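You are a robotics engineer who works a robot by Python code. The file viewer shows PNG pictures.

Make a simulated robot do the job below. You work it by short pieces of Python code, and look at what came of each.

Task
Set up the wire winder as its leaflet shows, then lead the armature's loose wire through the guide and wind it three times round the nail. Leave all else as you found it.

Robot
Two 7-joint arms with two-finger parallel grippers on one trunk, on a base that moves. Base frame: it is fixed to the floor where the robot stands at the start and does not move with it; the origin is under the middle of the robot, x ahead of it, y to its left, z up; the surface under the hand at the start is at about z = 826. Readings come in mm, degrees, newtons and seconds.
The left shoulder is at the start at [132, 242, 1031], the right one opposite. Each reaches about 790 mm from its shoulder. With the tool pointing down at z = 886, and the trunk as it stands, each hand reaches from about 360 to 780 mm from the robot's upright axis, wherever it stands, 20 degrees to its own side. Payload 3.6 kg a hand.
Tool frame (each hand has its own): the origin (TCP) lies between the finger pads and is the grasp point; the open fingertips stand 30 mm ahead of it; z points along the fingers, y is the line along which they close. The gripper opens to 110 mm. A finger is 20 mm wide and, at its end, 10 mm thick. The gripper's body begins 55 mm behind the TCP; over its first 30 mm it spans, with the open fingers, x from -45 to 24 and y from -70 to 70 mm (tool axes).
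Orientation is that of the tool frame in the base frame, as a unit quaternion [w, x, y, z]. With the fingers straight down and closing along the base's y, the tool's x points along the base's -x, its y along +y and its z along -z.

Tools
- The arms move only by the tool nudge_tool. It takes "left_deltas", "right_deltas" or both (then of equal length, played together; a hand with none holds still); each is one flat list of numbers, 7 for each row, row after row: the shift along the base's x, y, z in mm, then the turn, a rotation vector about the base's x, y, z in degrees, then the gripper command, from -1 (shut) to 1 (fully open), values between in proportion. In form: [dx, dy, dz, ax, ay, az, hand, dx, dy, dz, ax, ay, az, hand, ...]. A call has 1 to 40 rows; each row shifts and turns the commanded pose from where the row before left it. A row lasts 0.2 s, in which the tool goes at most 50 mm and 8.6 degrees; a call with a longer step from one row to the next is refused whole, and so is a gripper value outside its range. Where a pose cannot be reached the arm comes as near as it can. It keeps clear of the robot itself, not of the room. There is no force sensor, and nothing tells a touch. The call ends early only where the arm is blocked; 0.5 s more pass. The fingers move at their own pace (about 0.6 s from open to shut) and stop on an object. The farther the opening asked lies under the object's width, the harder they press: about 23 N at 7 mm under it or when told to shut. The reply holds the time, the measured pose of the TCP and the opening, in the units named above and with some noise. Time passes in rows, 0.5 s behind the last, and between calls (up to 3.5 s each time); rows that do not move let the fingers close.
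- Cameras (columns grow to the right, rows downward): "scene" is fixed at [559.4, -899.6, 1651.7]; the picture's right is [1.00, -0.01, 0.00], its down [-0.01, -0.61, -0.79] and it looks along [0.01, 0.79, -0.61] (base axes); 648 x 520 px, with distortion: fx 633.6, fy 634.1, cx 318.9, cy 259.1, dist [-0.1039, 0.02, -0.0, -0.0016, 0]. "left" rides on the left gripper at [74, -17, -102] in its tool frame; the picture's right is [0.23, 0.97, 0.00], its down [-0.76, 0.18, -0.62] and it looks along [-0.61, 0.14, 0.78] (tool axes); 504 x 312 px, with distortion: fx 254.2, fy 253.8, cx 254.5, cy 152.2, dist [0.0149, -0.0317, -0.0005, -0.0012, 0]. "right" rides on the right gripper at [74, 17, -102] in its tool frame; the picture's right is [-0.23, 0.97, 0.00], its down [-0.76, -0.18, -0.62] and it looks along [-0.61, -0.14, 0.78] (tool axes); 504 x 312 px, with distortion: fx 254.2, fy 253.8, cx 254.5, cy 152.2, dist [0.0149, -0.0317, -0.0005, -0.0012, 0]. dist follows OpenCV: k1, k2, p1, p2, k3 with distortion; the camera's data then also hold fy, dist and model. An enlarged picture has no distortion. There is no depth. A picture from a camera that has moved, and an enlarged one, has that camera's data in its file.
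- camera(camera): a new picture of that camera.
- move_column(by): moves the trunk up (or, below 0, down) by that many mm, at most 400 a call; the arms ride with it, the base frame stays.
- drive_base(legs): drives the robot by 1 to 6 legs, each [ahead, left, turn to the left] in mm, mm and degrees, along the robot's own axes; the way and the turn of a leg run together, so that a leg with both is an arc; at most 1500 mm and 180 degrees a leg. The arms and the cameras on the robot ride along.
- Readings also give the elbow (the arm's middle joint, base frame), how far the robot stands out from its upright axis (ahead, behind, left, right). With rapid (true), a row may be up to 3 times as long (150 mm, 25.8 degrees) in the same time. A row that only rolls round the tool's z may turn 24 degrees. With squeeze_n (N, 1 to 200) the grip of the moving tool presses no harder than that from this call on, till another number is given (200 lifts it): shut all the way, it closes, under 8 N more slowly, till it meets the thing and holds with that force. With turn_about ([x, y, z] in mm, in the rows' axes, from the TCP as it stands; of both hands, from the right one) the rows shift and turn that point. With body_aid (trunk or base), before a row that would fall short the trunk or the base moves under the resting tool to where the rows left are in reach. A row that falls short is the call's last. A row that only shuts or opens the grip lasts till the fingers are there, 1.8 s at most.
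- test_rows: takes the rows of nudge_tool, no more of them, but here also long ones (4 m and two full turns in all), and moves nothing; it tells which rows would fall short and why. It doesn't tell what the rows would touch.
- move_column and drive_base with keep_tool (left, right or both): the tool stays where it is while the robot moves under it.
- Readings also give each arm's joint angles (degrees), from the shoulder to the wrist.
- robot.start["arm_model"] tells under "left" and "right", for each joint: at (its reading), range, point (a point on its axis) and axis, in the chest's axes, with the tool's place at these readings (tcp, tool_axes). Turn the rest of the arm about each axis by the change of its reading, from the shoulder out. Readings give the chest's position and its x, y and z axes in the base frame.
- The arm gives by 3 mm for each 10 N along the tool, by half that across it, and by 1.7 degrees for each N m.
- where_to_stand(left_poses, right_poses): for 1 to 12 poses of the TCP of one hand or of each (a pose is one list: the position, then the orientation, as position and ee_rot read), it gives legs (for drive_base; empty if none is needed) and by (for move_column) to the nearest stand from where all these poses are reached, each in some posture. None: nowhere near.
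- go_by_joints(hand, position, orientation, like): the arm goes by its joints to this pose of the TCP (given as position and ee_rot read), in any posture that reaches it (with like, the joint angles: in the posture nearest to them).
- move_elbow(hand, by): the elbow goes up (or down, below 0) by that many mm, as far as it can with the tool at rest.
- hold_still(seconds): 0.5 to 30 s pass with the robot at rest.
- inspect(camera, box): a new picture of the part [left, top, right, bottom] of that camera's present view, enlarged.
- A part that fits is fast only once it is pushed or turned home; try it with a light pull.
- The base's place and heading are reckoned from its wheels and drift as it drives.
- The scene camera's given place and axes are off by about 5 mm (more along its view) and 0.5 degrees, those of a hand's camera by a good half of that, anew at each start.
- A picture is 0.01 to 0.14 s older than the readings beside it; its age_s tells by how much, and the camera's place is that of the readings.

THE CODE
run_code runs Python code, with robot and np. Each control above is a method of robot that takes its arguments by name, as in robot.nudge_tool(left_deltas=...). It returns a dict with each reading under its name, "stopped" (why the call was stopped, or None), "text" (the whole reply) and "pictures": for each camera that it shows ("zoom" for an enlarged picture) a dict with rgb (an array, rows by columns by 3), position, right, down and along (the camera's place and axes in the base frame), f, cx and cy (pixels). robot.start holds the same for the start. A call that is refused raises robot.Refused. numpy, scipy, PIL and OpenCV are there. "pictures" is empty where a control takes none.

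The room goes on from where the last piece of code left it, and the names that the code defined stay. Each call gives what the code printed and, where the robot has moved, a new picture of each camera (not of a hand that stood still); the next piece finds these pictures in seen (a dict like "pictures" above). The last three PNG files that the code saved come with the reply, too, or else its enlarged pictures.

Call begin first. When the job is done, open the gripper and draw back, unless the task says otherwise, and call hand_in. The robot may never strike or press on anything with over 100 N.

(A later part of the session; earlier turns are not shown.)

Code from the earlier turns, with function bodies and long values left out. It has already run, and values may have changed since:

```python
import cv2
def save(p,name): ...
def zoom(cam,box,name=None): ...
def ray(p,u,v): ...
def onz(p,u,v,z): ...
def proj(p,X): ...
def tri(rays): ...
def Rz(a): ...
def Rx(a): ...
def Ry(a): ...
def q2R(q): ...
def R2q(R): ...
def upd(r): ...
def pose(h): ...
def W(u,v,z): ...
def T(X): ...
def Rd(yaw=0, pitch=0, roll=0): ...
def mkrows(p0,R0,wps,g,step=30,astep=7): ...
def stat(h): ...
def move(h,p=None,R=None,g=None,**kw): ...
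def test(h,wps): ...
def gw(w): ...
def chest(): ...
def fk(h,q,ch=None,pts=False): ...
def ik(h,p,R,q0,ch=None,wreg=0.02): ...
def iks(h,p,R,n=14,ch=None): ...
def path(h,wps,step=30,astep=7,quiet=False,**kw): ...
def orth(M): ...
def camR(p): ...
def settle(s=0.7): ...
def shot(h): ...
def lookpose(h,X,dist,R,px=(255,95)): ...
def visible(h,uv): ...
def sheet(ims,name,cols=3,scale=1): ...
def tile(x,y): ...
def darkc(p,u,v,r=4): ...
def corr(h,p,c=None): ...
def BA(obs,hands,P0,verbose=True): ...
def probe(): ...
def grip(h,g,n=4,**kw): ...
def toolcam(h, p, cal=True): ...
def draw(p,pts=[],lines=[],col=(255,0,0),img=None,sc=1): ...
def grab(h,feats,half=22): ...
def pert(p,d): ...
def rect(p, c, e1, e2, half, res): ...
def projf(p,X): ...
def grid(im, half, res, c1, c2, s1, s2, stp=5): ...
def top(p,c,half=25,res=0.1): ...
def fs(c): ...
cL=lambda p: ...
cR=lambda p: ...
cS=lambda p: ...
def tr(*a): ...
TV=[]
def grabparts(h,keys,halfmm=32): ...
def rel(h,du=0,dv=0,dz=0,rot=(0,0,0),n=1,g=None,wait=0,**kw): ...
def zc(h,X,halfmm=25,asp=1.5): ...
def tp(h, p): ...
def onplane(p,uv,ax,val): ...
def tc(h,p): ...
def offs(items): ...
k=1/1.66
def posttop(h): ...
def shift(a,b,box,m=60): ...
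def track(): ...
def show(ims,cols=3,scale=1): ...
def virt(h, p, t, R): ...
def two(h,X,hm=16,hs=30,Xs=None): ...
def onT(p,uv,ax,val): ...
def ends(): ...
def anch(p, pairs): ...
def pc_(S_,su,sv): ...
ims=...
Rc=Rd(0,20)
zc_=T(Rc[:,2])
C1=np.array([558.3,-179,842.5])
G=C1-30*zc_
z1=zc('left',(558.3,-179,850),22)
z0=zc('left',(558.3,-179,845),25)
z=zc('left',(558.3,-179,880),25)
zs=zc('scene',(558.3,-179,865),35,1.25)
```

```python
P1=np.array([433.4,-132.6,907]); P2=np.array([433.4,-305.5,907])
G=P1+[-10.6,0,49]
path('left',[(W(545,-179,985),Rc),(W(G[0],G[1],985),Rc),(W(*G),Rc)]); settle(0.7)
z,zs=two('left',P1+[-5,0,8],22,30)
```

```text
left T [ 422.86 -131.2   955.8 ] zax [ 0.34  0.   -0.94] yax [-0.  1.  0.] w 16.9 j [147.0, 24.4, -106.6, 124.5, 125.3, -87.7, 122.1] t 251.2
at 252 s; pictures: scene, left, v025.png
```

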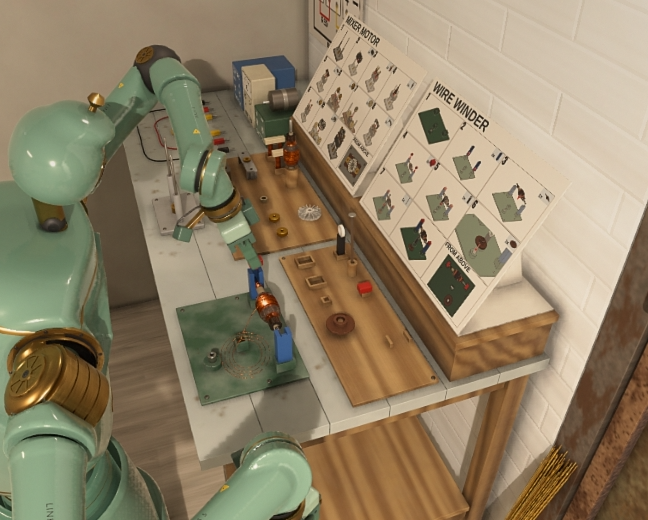

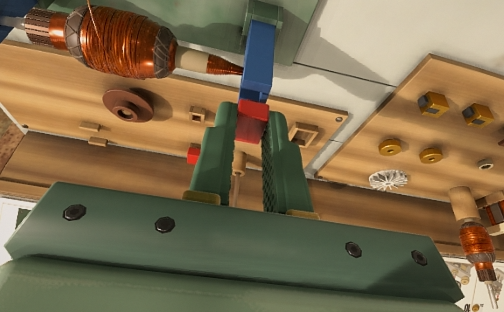

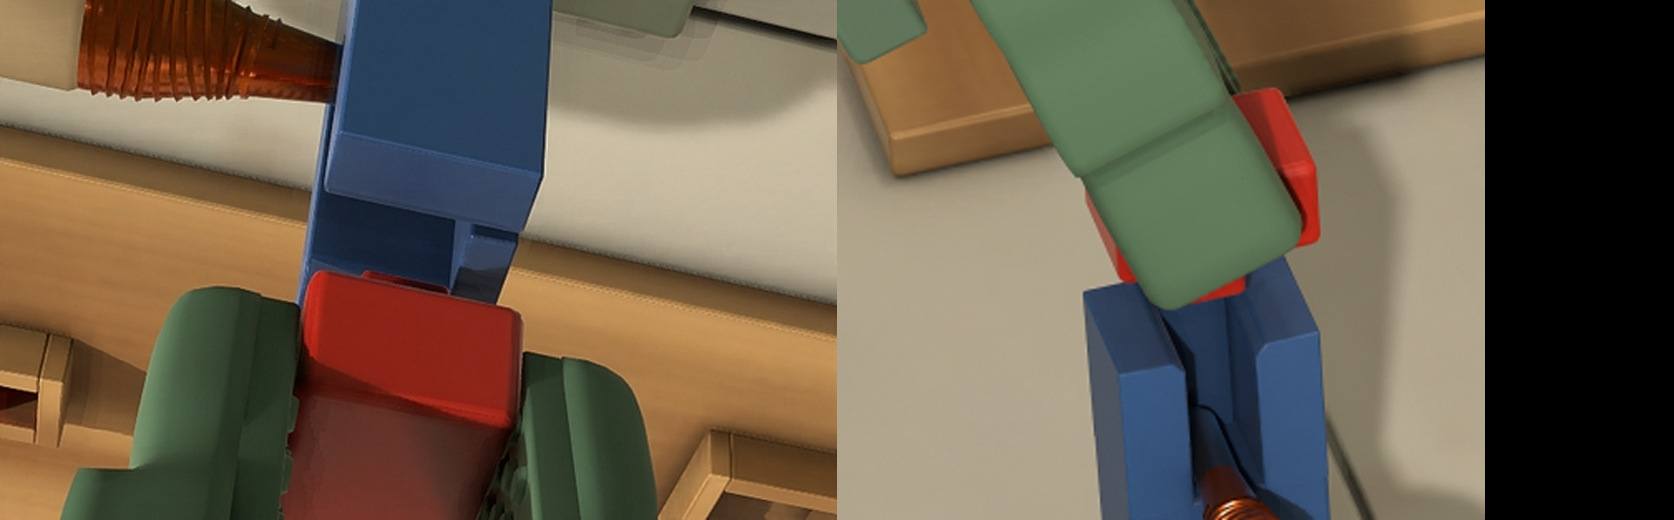

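```python
def capoff(P,z,zs,hp,hc,sp,sc_):
    m=lambda a:np.mean(np.array(a,float),0)
    o,e=offs([(z,P+[-12.8,0,0],m(hp)*k,m(hc)*k),(zs,P+[0,-8.85,0],m(sp)-[837,0],m(sc_)-[837,0])]); print(o,e); return o
o=capoff(P1,z,zs,[(336,131),(543,177)],[(312,268),(521,314)],[(1119,376),(1319,331)],[(1121,285),(1321,241)])
rel('left',-o[0],-o[1],0,wait=1); rel('left',0,0,-(o[2]-10),n=4,wait=2); stat('left')
z,zs=two('left',P1+[-5,0,6],22,30)
```

```text
[ 1.05 -0.8  15.04] [-0.05 -0.26  0.12 -0.21]
left T [ 422.58 -130.47  949.9 ] zax [ 0.34  0.   -0.94] yax [-0.  1.  0.] w 16.9 j [146.5, 24.4, -107.0, 125.0, 124.2, -87.2, 122.6] t 253.6
at 254 s; pictures: scene, left, v026.png
```

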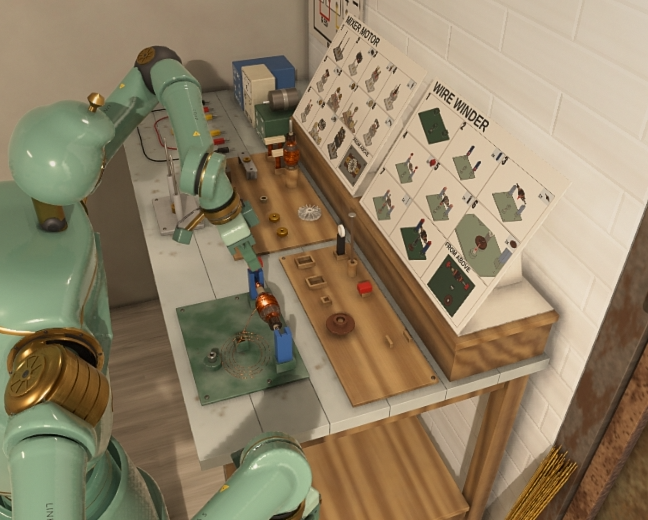

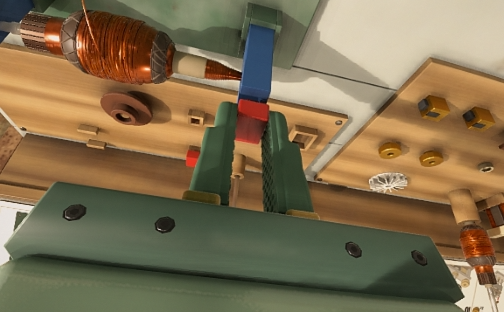

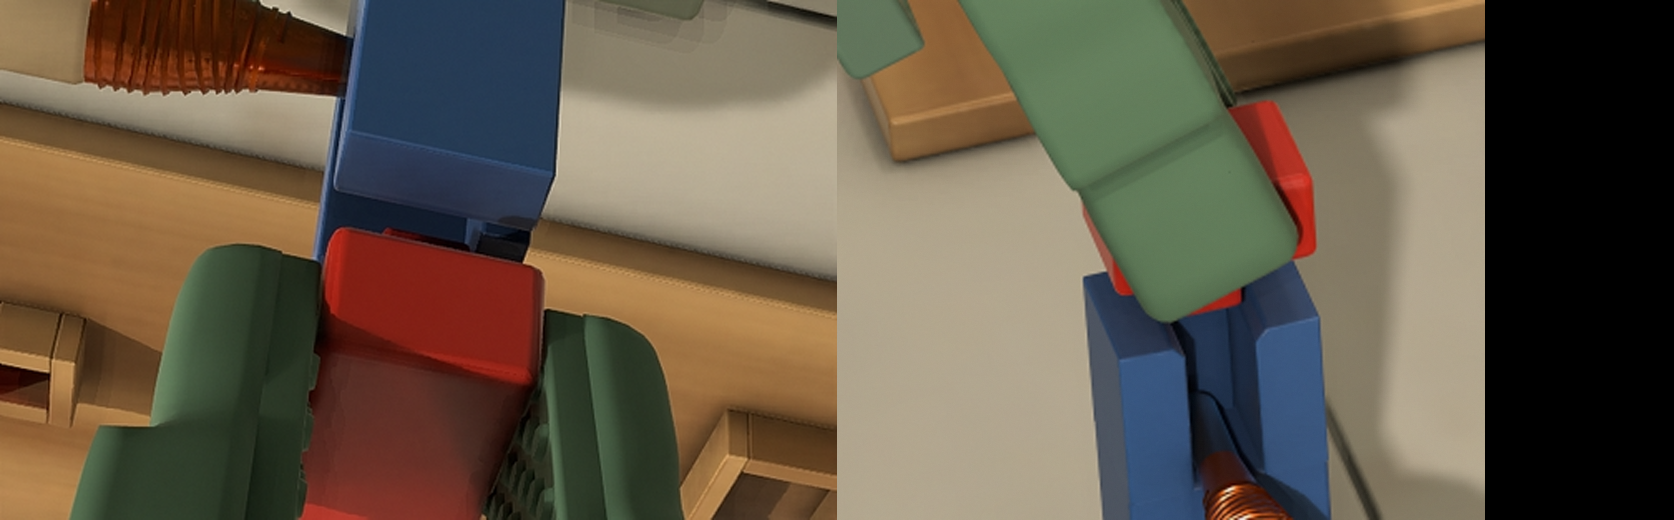

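```python
o=capoff(P1,z,zs,[(347,130),(555,175)],[(333,225),(543,269)],[(1119,361),(1319,316)],[(1116,297),(1317,253)])
rel('left',-o[0],-o[1],0,wait=1); rel('left',0,0,-5,n=3,wait=1); stat('left'); za=zc('left',P1+[-5,0,6],22); sa=zc('scene',P1+[0,0,6],30,1.25)
rel('left',0,0,-5,n=3,wait=1); stat('left'); zb=zc('left',P1+[-5,0,6],22); sb=zc('scene',P1+[0,0,6],30,1.25)
show([za,sa,zb,sb],2)
```

```text
[ 0.28 -0.33 10.48] [-0.04 -0.16  0.07 -0.13]
left T [ 421.57 -130.34  946.1 ] zax [ 0.34  0.   -0.94] yax [0. 1. 0.] w 16.9 j [146.0, 24.4, -107.4, 125.6, 123.1, -86.8, 123.1] t 255.4
left T [ 421.85 -130.75  941.9 ] zax [ 0.34 -0.   -0.94] yax [ 0.  1. -0.] w 16.9 j [145.5, 24.3, -107.7, 125.9, 122.1, -86.4, 123.6] t 256.3
at 256 s; pictures: scene, left, v027.png
```

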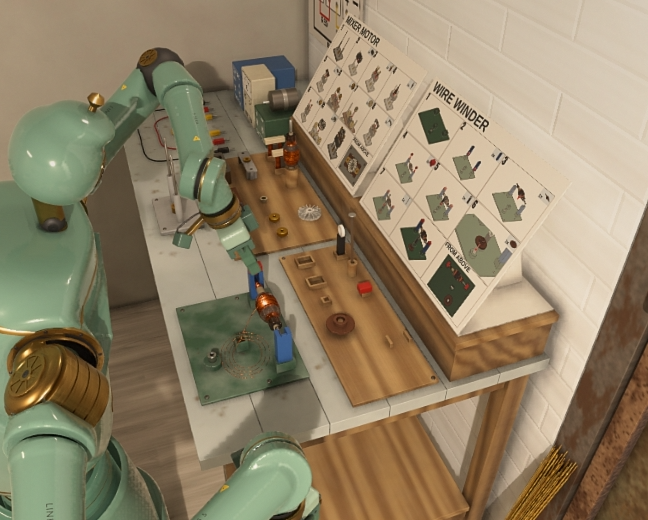

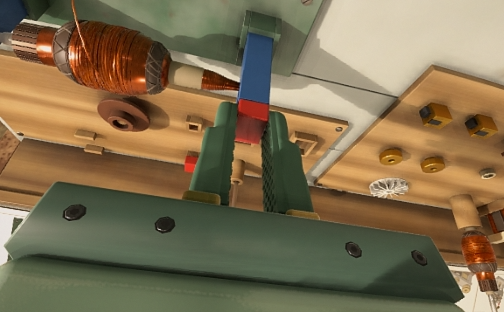

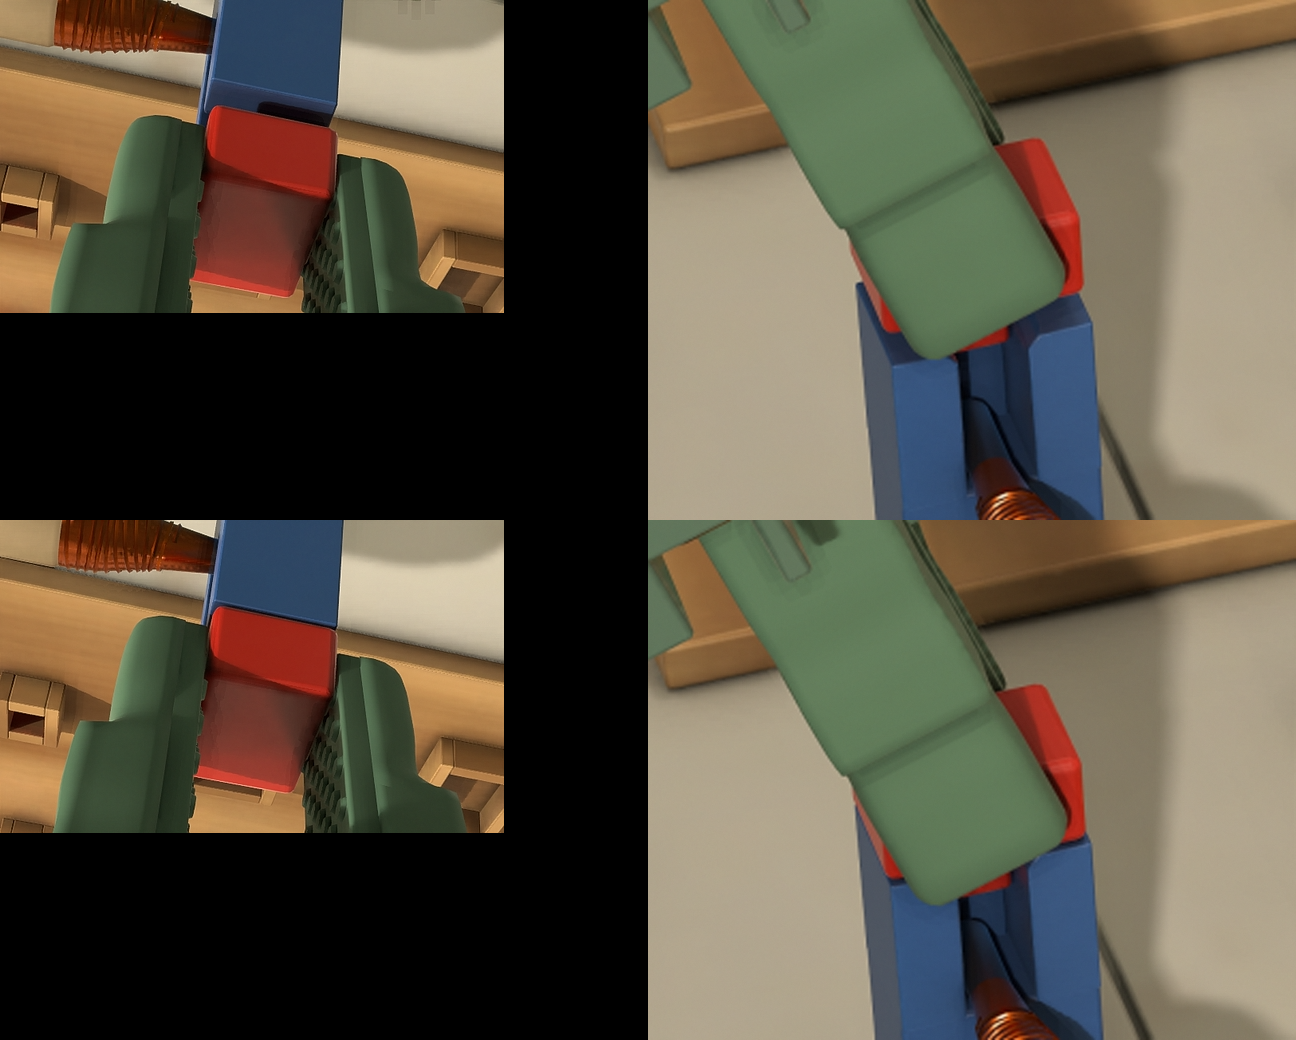

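```python
for dz in [-2.5,-3]: rel('left',0,0,dz,n=2,wait=1); stat('left')
sa=zc('scene',P1+[0,0,6],30,1.25)
rel('left',0,0,4,wait=1); stat('left'); grip('left',gw(36),n=2); rel('left',0,0,30,n=2,wait=2)
zb=zc('left',P1+[-5,0,6],22); sb=zc('scene',P1+[0,0,0],30,1.25)
show([sa,sb,zb],3)
```

```text
left T [ 421.78 -130.94  942.  ] zax [ 0.35 -0.   -0.94] yax [-0.  1. -0.] w 16.9 j [145.5, 24.3, -107.7, 126.0, 121.8, -86.3, 123.8] t 257.0
left T [ 421.59 -131.19  941.9 ] zax [ 0.35  0.   -0.94] yax [-0.  1.  0.] w 16.9 j [145.5, 24.1, -107.8, 126.1, 121.6, -86.4, 124.0] t 257.7
left T [ 421.94 -130.78  942.  ] zax [ 0.34 -0.   -0.94] yax [ 0.  1. -0.] w 16.9 j [145.6, 24.4, -107.7, 126.1, 121.9, -86.3, 123.7] t 258.2
at 260 s; pictures: scene, left, v028.png
```

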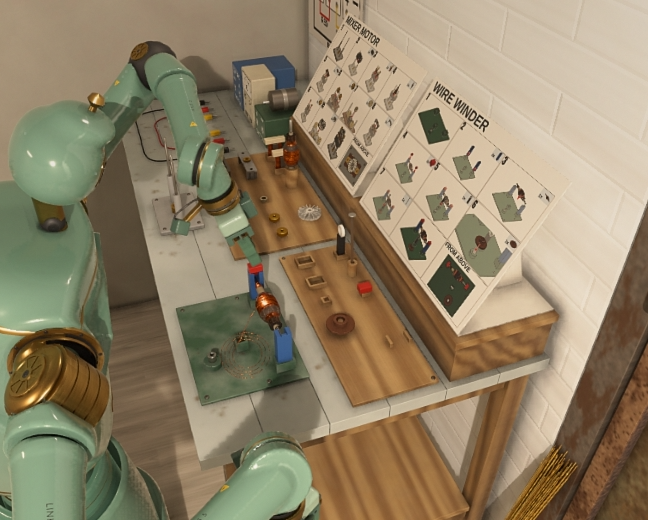

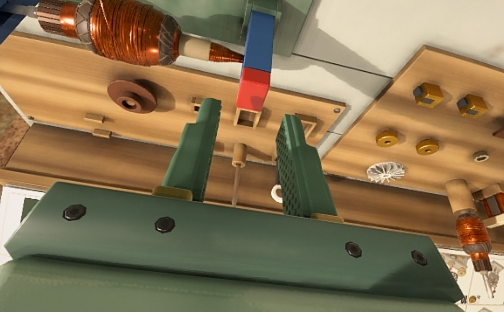

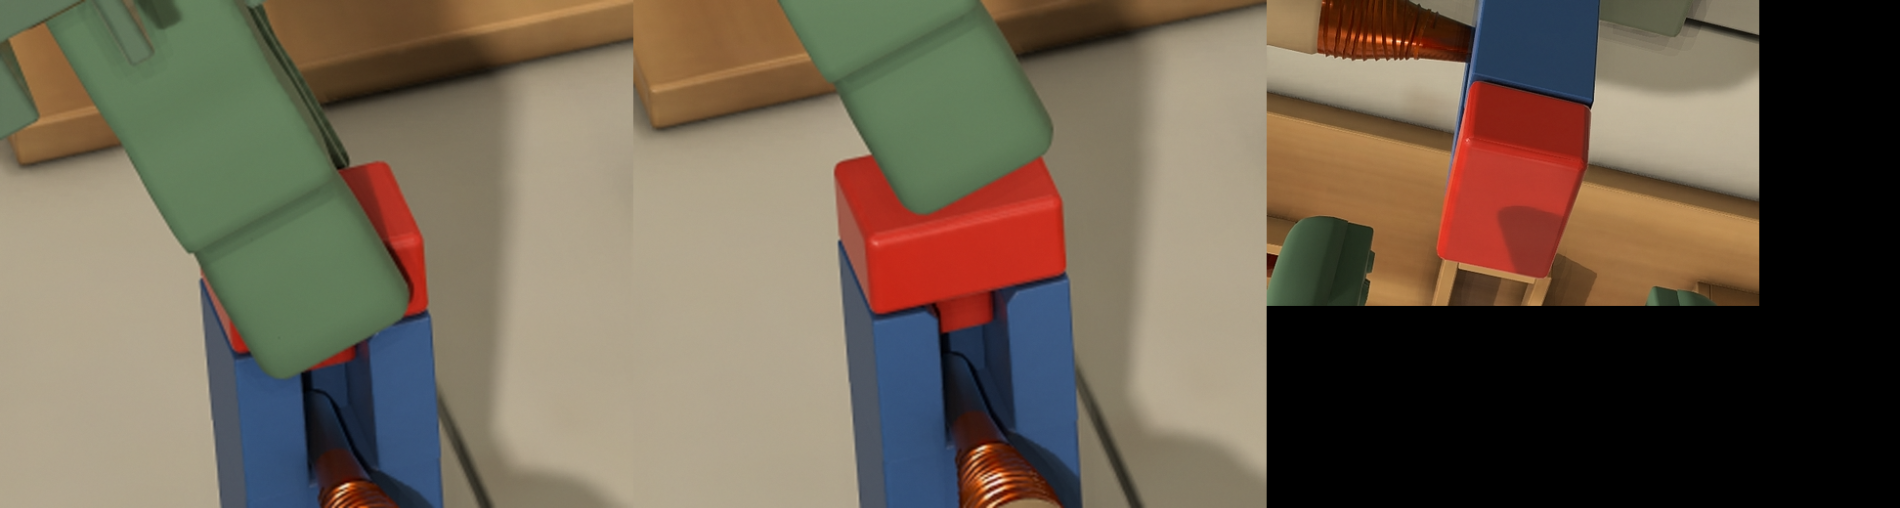

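```python
C2=np.array([637.5,-179.3,843]); G=C2-30*zc_
path('left',[(W(430,-132,1000),Rc),(W(560,-179.3,990),Rc,gw(36)),(W(*(G-60*zc_)),Rc),(W(*(G-25*zc_)),Rc)]); settle(0.5)
z1=zc('left',(637.5,-179,851),22); print(T(tp('left',z1)[0])-(G-25*zc_))
zs=zc('scene',(637.5,-150,920),90,1.25)
show([z1,top(z1,(637.5,-179,851),20,0.125),zs])
```

```text
MISS [ 1.15  0.01 -2.28] | ["left joints allow a turn about the tool's z of: [270.0, -100.0]", 'trunk travel left (down, up): [-150.0, 613.0]']
left T [ 619.84 -179.29  892.4 ] zax [ 0.34  0.   -0.94] yax [-0.  1.  0.] w 35.9 j [124.9, 8.6, -107.4, 75.4, 116.3, -85.7, 92.1] t 262.8
[-0.75  0.6  -1.31]
at 263 s; pictures: scene, left, v029.png
```

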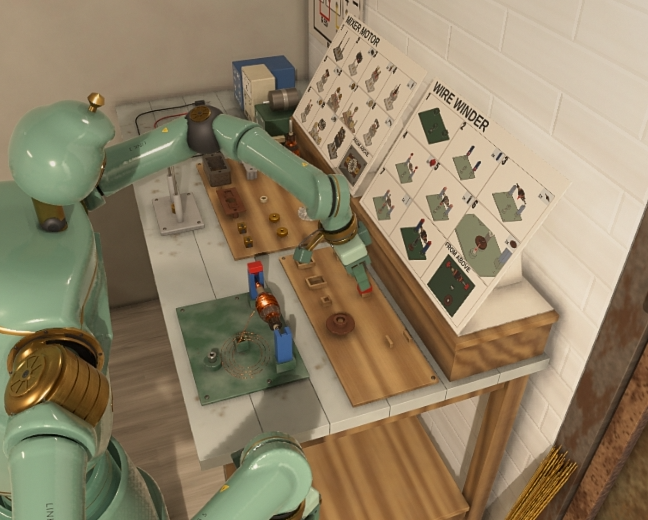

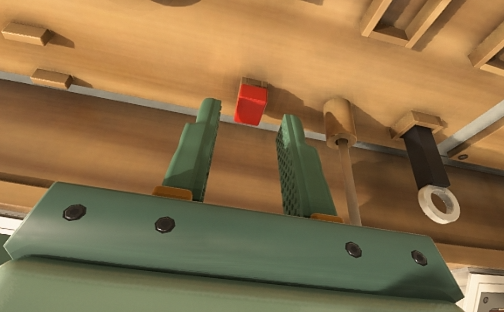

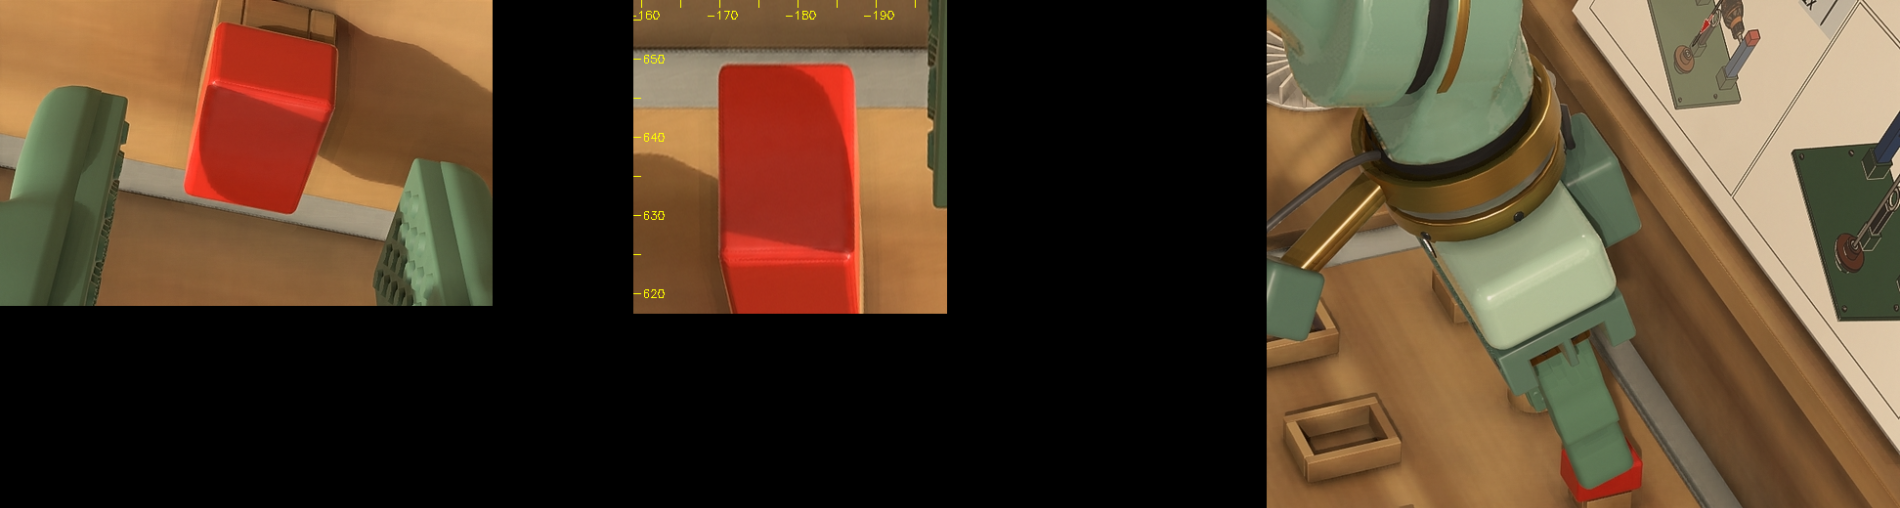

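```python
d=25*zc_+[0,0,1.0]; rel('left',*d,n=4,wait=2); stat('left')
print(grip('left',-1,n=3)); rel('left',0,0,14,n=4); rel('left',-25,0,40,n=3)
G=P2+[-11,0,49]
path('left',[(W(570,-200,985),Rc),(W(G[0],G[1],985),Rc),(W(*G),Rc)]); settle(0.7)
z,zs=two('left',P2+[-5,0,8],22,30)
```

```text
left T [ 628.16 -179.05  871.3 ] zax [ 0.34  0.   -0.94] yax [-0.  1.  0.] w 35.9 j [122.1, 7.9, -107.8, 73.0, 113.7, -83.9, 90.5] t 264.5
17.0
left T [ 422.12 -305.25  955.4 ] zax [ 0.34 -0.   -0.94] yax [ 0.  1. -0.] w 17.0 j [145.0, -7.4, -102.9, 95.5, 131.4, -88.1, 125.0] t 270.5
at 271 s; pictures: scene, left, v030.png
```

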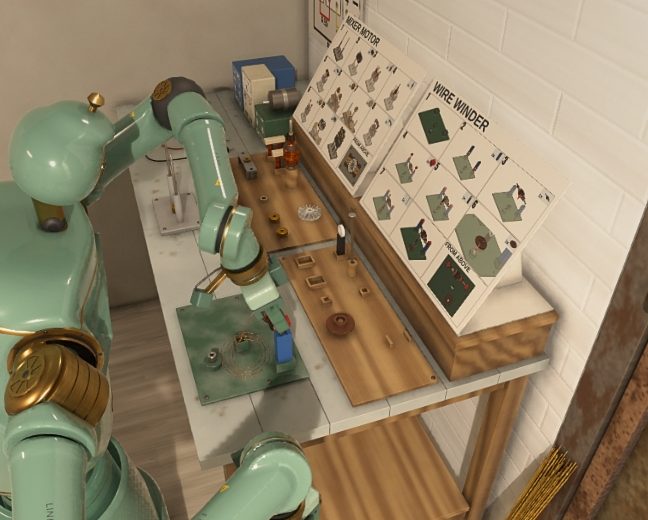

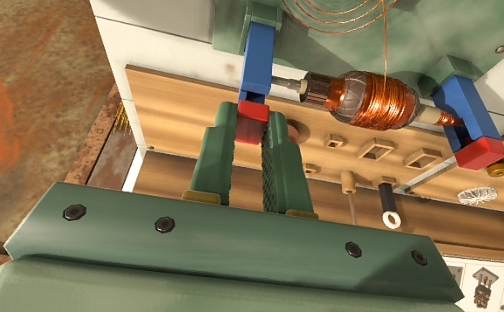

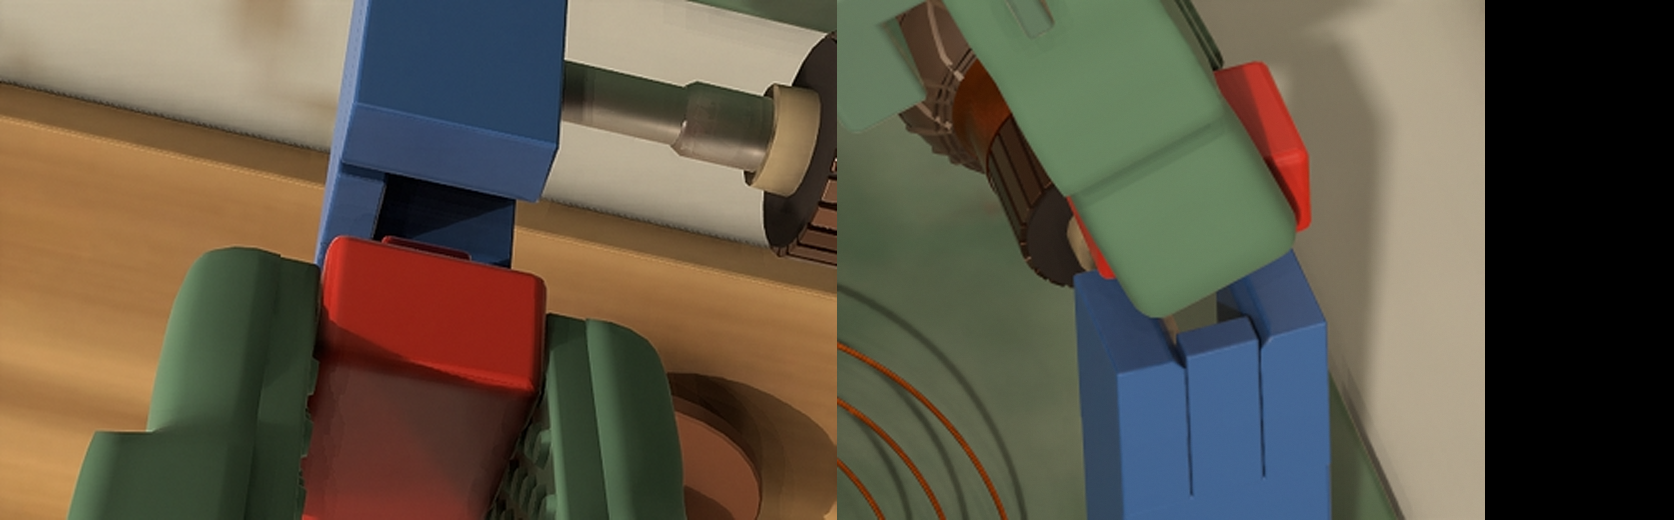

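```python
o=capoff(P2,z,zs,[(353,102),(559,144)],[(333,233),(546,277)],[(1117,374),(1327,322)],[(1101,281),(1311,227)])
rel('left',-o[0],-o[1],0,wait=1); rel('left',0,0,-(o[2]-10),n=4,wait=2); stat('left')
z,zs=two('left',P2+[-5,0,6],22,30)
```

```text
[-1.51 -0.61 16.71] [-0.09 -0.27  0.1  -0.22]
left T [ 422.31 -304.37  948.8 ] zax [ 0.34 -0.   -0.94] yax [ 0.  1. -0.] w 17.0 j [144.3, -7.4, -103.4, 95.8, 130.3, -87.5, 125.0] t 273.4
at 273 s; pictures: scene, left, v031.png
```

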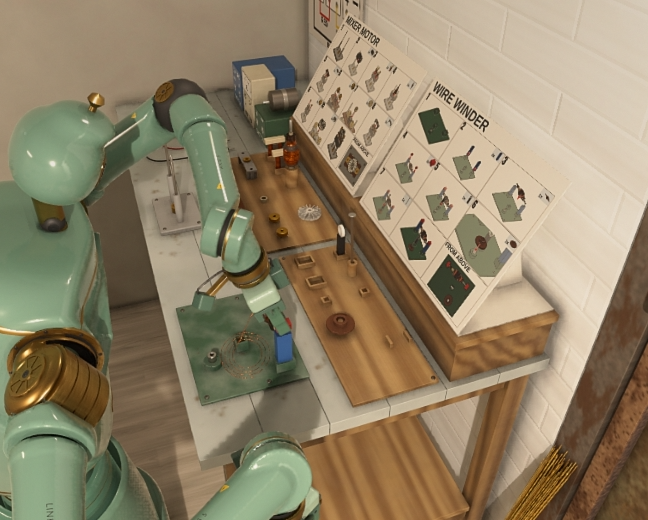

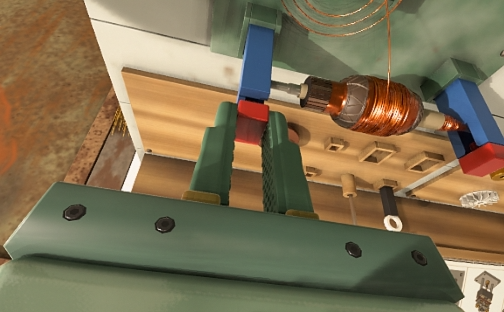

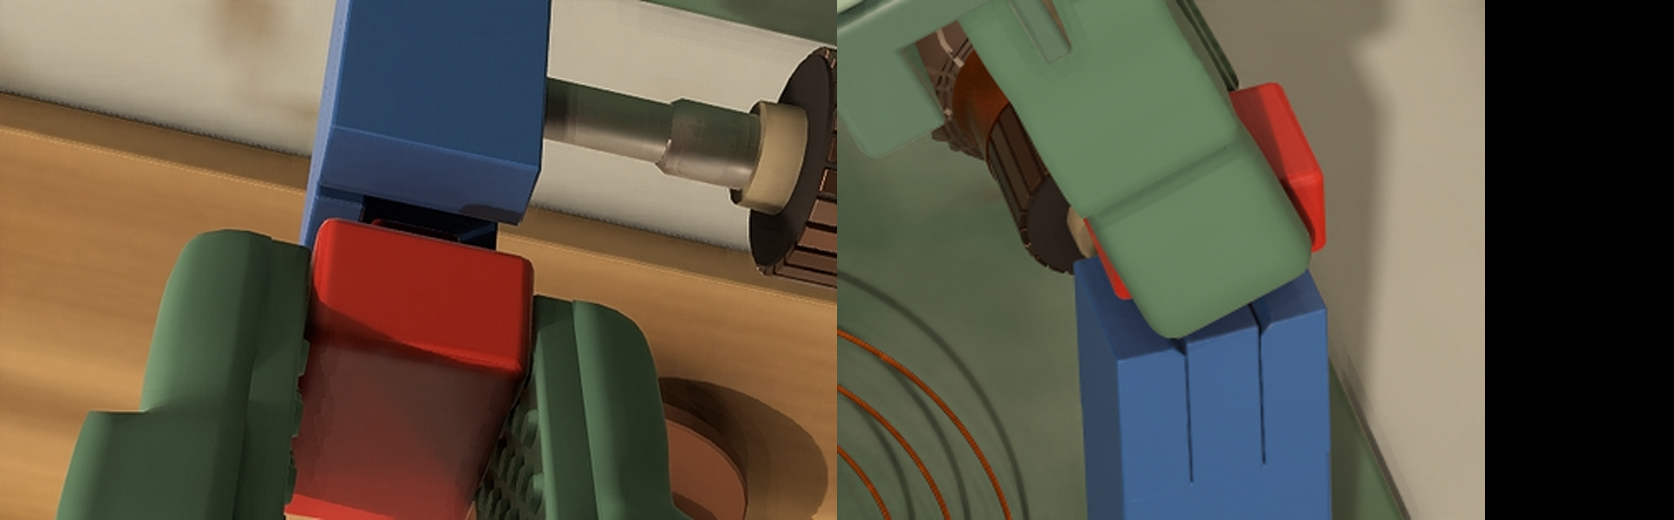

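```python
o=capoff(P2,z,zs,[(332,127),(541,171)],[(319,217),(532,261)],[(1117,361),(1327,309)],[(1117,302),(1327,247)])
rel('left',-o[0],-o[1],0,wait=1); rel('left',0,0,-5,n=3,wait=1); stat('left'); za=zc('left',P2+[-5,0,6],22); sa=zc('scene',P2+[0,0,6],30,1.25)
rel('left',0,0,-4,n=3,wait=1); stat('left'); zb=zc('left',P2+[-5,0,6],22); sb=zc('scene',P2+[0,0,6],30,1.25)
show([za,sa,zb,sb],2)
```

```text
[ 0.28 -0.14  9.95] [-0.02 -0.05  0.02 -0.05]
left T [ 423.35 -305.35  943.4 ] zax [ 0.34 -0.   -0.94] yax [ 0.  1. -0.] w 17.0 j [143.9, -7.6, -103.8, 96.0, 129.6, -87.0, 125.3] t 274.7
left T [ 423.6  -304.91  940.4 ] zax [ 0.34 -0.   -0.94] yax [ 0.  1. -0.] w 17.0 j [143.6, -7.5, -104.0, 96.3, 129.2, -86.6, 125.4] t 275.6
at 276 s; pictures: scene, left, v032.png
```

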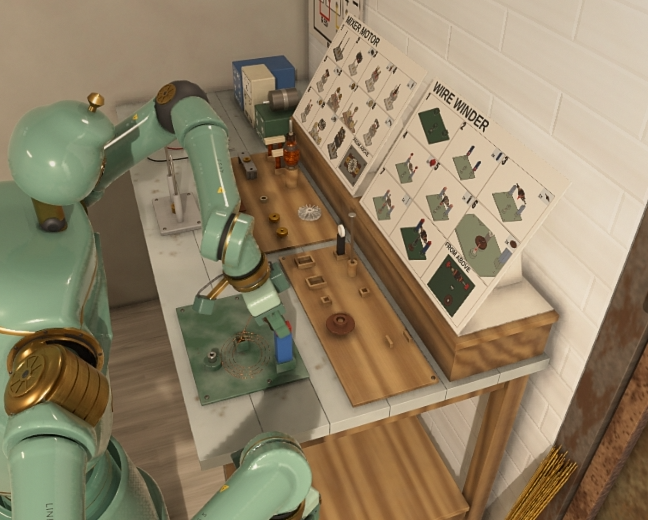

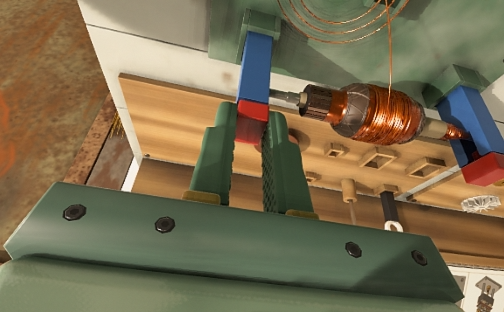

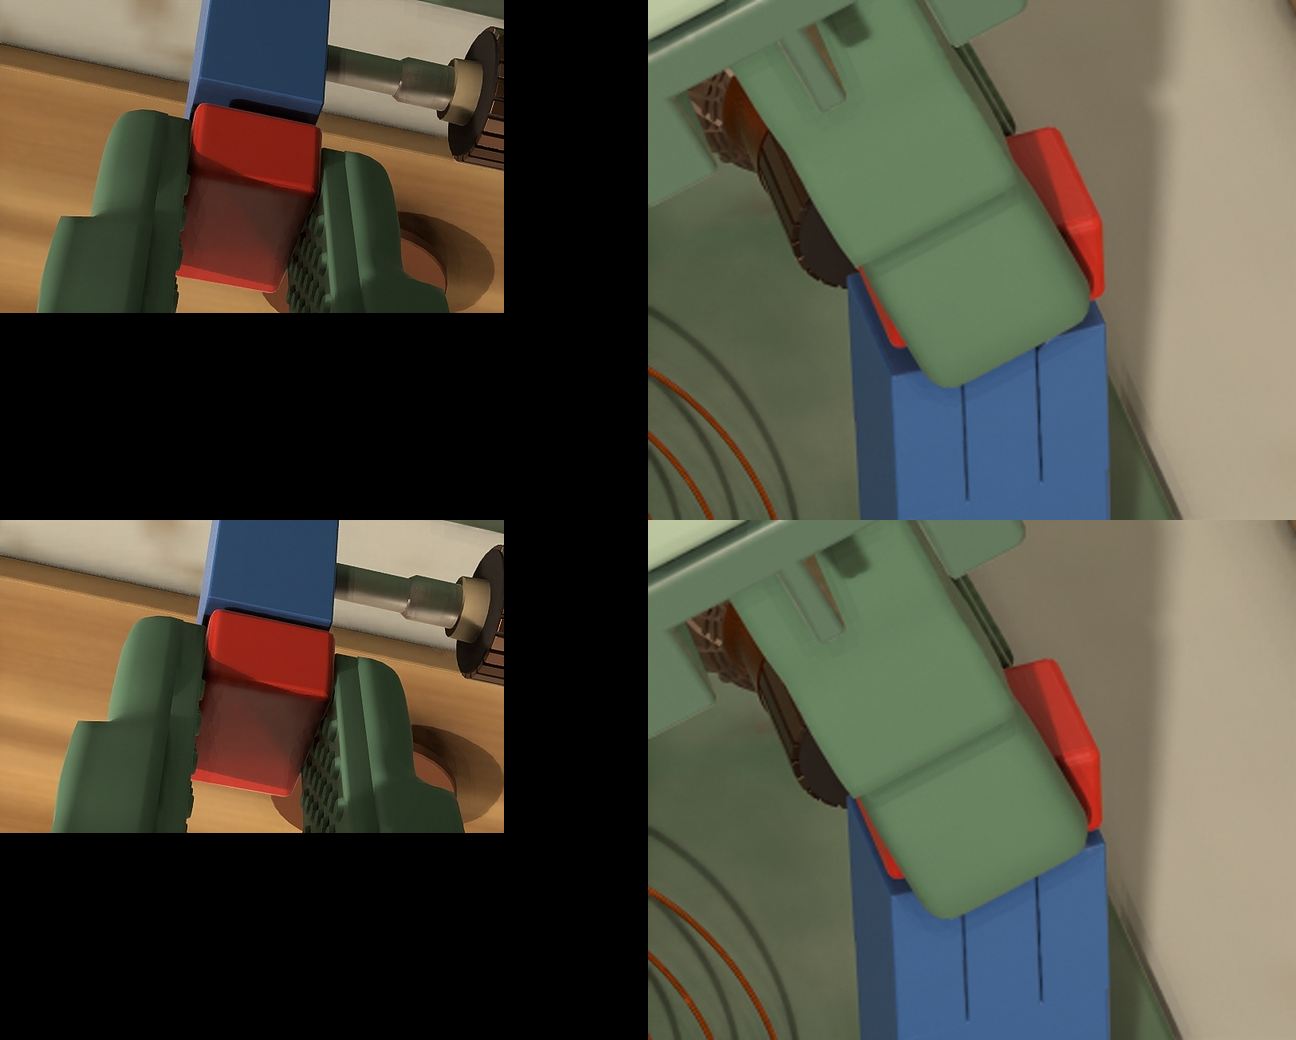

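```python
for dz in [-3,-3]: rel('left',0,0,dz,n=2,wait=1); stat('left')
sa=zc('scene',P2+[0,0,6],30,1.25)
rel('left',0,0,3.5,wait=1); stat('left'); grip('left',gw(36),n=2); rel('left',0,0,35,n=2,wait=2)
zb=zc('left',P2+[-5,0,6],22); sb=zc('scene',P2+[0,0,0],30,1.25)
show([sa,sb,zb],3)
```

```text
left T [ 423.19 -304.56  939.3 ] zax [ 0.35 -0.01 -0.94] yax [ 0.  1. -0.] w 17.0 j [143.6, -7.6, -104.1, 96.5, 128.8, -86.4, 125.7] t 276.5
left T [ 423.1  -304.53  939.3 ] zax [ 0.35 -0.01 -0.94] yax [ 0.    1.   -0.01] w 17.0 j [143.5, -7.6, -104.1, 96.5, 128.6, -86.3, 125.7] t 277.2
left T [ 423.32 -304.5   939.4 ] zax [ 0.34 -0.   -0.94] yax [ 0.  1. -0.] w 17.0 j [143.6, -7.5, -104.0, 96.5, 128.8, -86.4, 125.6] t 277.7
at 280 s; pictures: scene, left, v033.png
```

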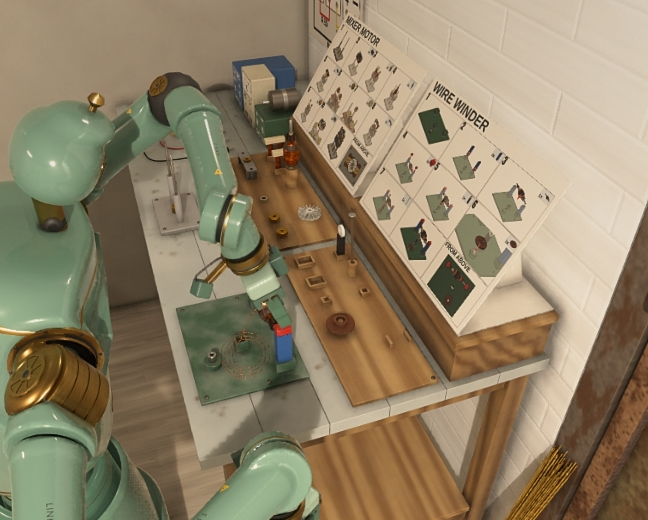

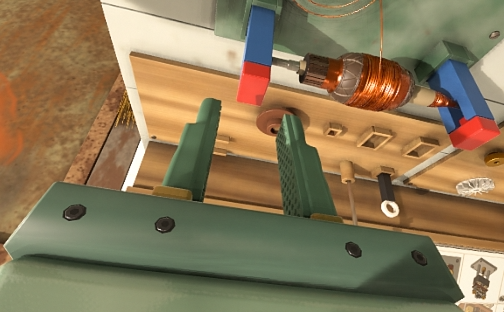

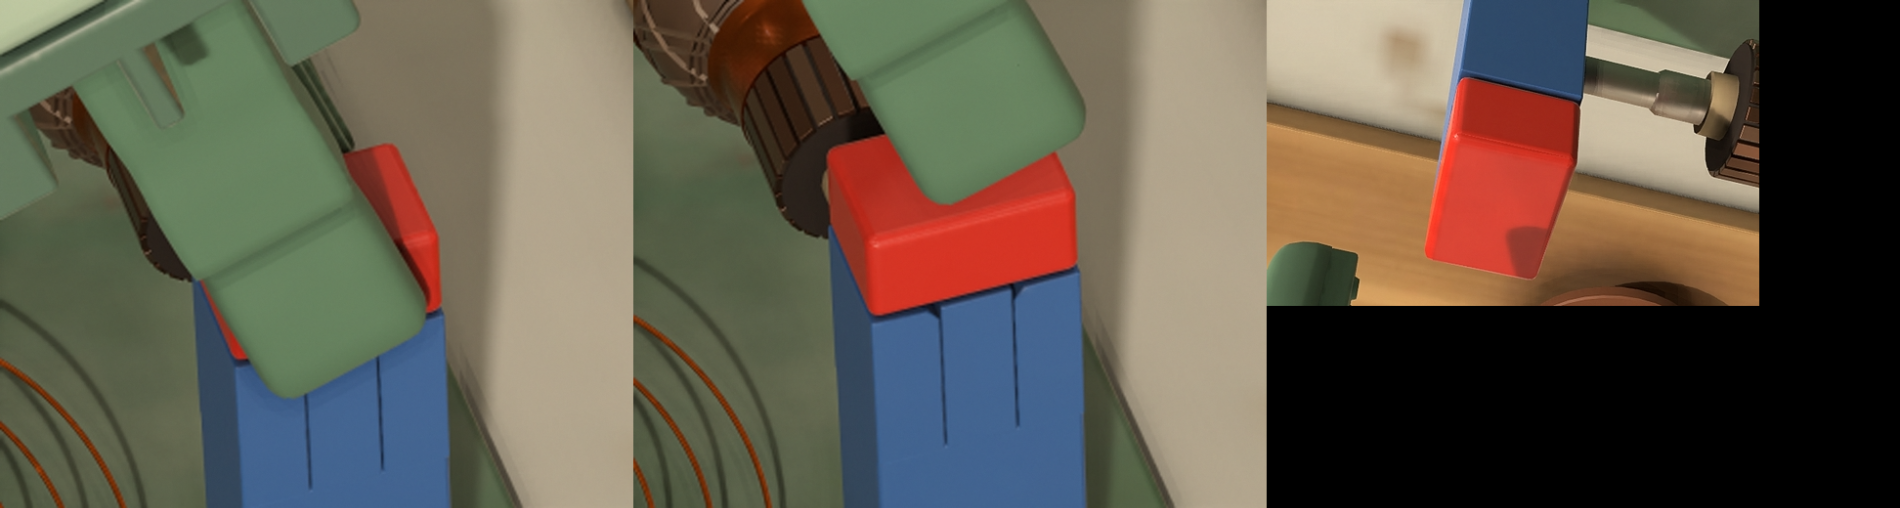

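```python
CV=[]
for X,R in [((360,-270,975),Rd(0)),((370,-215,970),Rd(-80,5))]:
    path('left',[(W(*X)+[0,0,15],R,1),(W(*X),R)]); settle(0.7); CV.append(zc('left',(372,-262,850),62,1.3))
CV.append(zc('scene',(372,-262,850),70,1.25))
show([cv2.resize(c['rgb'],None,fx=1.3,fy=1.3,interpolation=cv2.INTER_CUBIC) for c in CV[:2]]+[CV[2]],2)
def wiremask(p):
    im=np.asarray(p['rgb']).astype(np.float32); r,g,b=im[...,0],im[...,1],im[...,2]
    o=(r-g)/(r+g+20); o=cv2.GaussianBlur(o,(0,0),0.7)
    th=o-cv2.morphologyEx(o,cv2.MORPH_OPEN,cv2.getStructuringElement(cv2.MORPH_ELLIPSE,(11,11)))
    return th
show([np.repeat(np.clip(wiremask(c)*1200,0,255)[...,None],3,2) for c in CV],3)
```

```text
MISS [ 2.29 -0.85  0.5 ] | ["left joints allow a turn about the tool's z of: [350.0, -70.0]", 'trunk travel left (down, up): [-150.0, 613.0]']
left T [ 362.29 -270.85  975.5 ] zax [ 0.01  0.01 -1.  ] yax [0.   1.   0.01] w 109.6 j [144.8, -0.2, -98.5, 99.5, 153.0, -93.3, 121.0] t 281.0
MISS [-2.67  1.14  0.2 ] | ["left joints allow a turn about the tool's z of: [270.0, -160.0]", 'trunk travel left (down, up): [-150.0, 613.0]']
left T [ 367.33 -213.86  970.2 ] zax [ 0.01 -0.09 -1.  ] yax [ 0.98  0.17 -0.01] w 109.6 j [123.6, 13.5, -79.7, 112.4, 144.3, -112.2, 58.3] t 284.6
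at 285 s; pictures: scene, left, v034.png, v035.png
```

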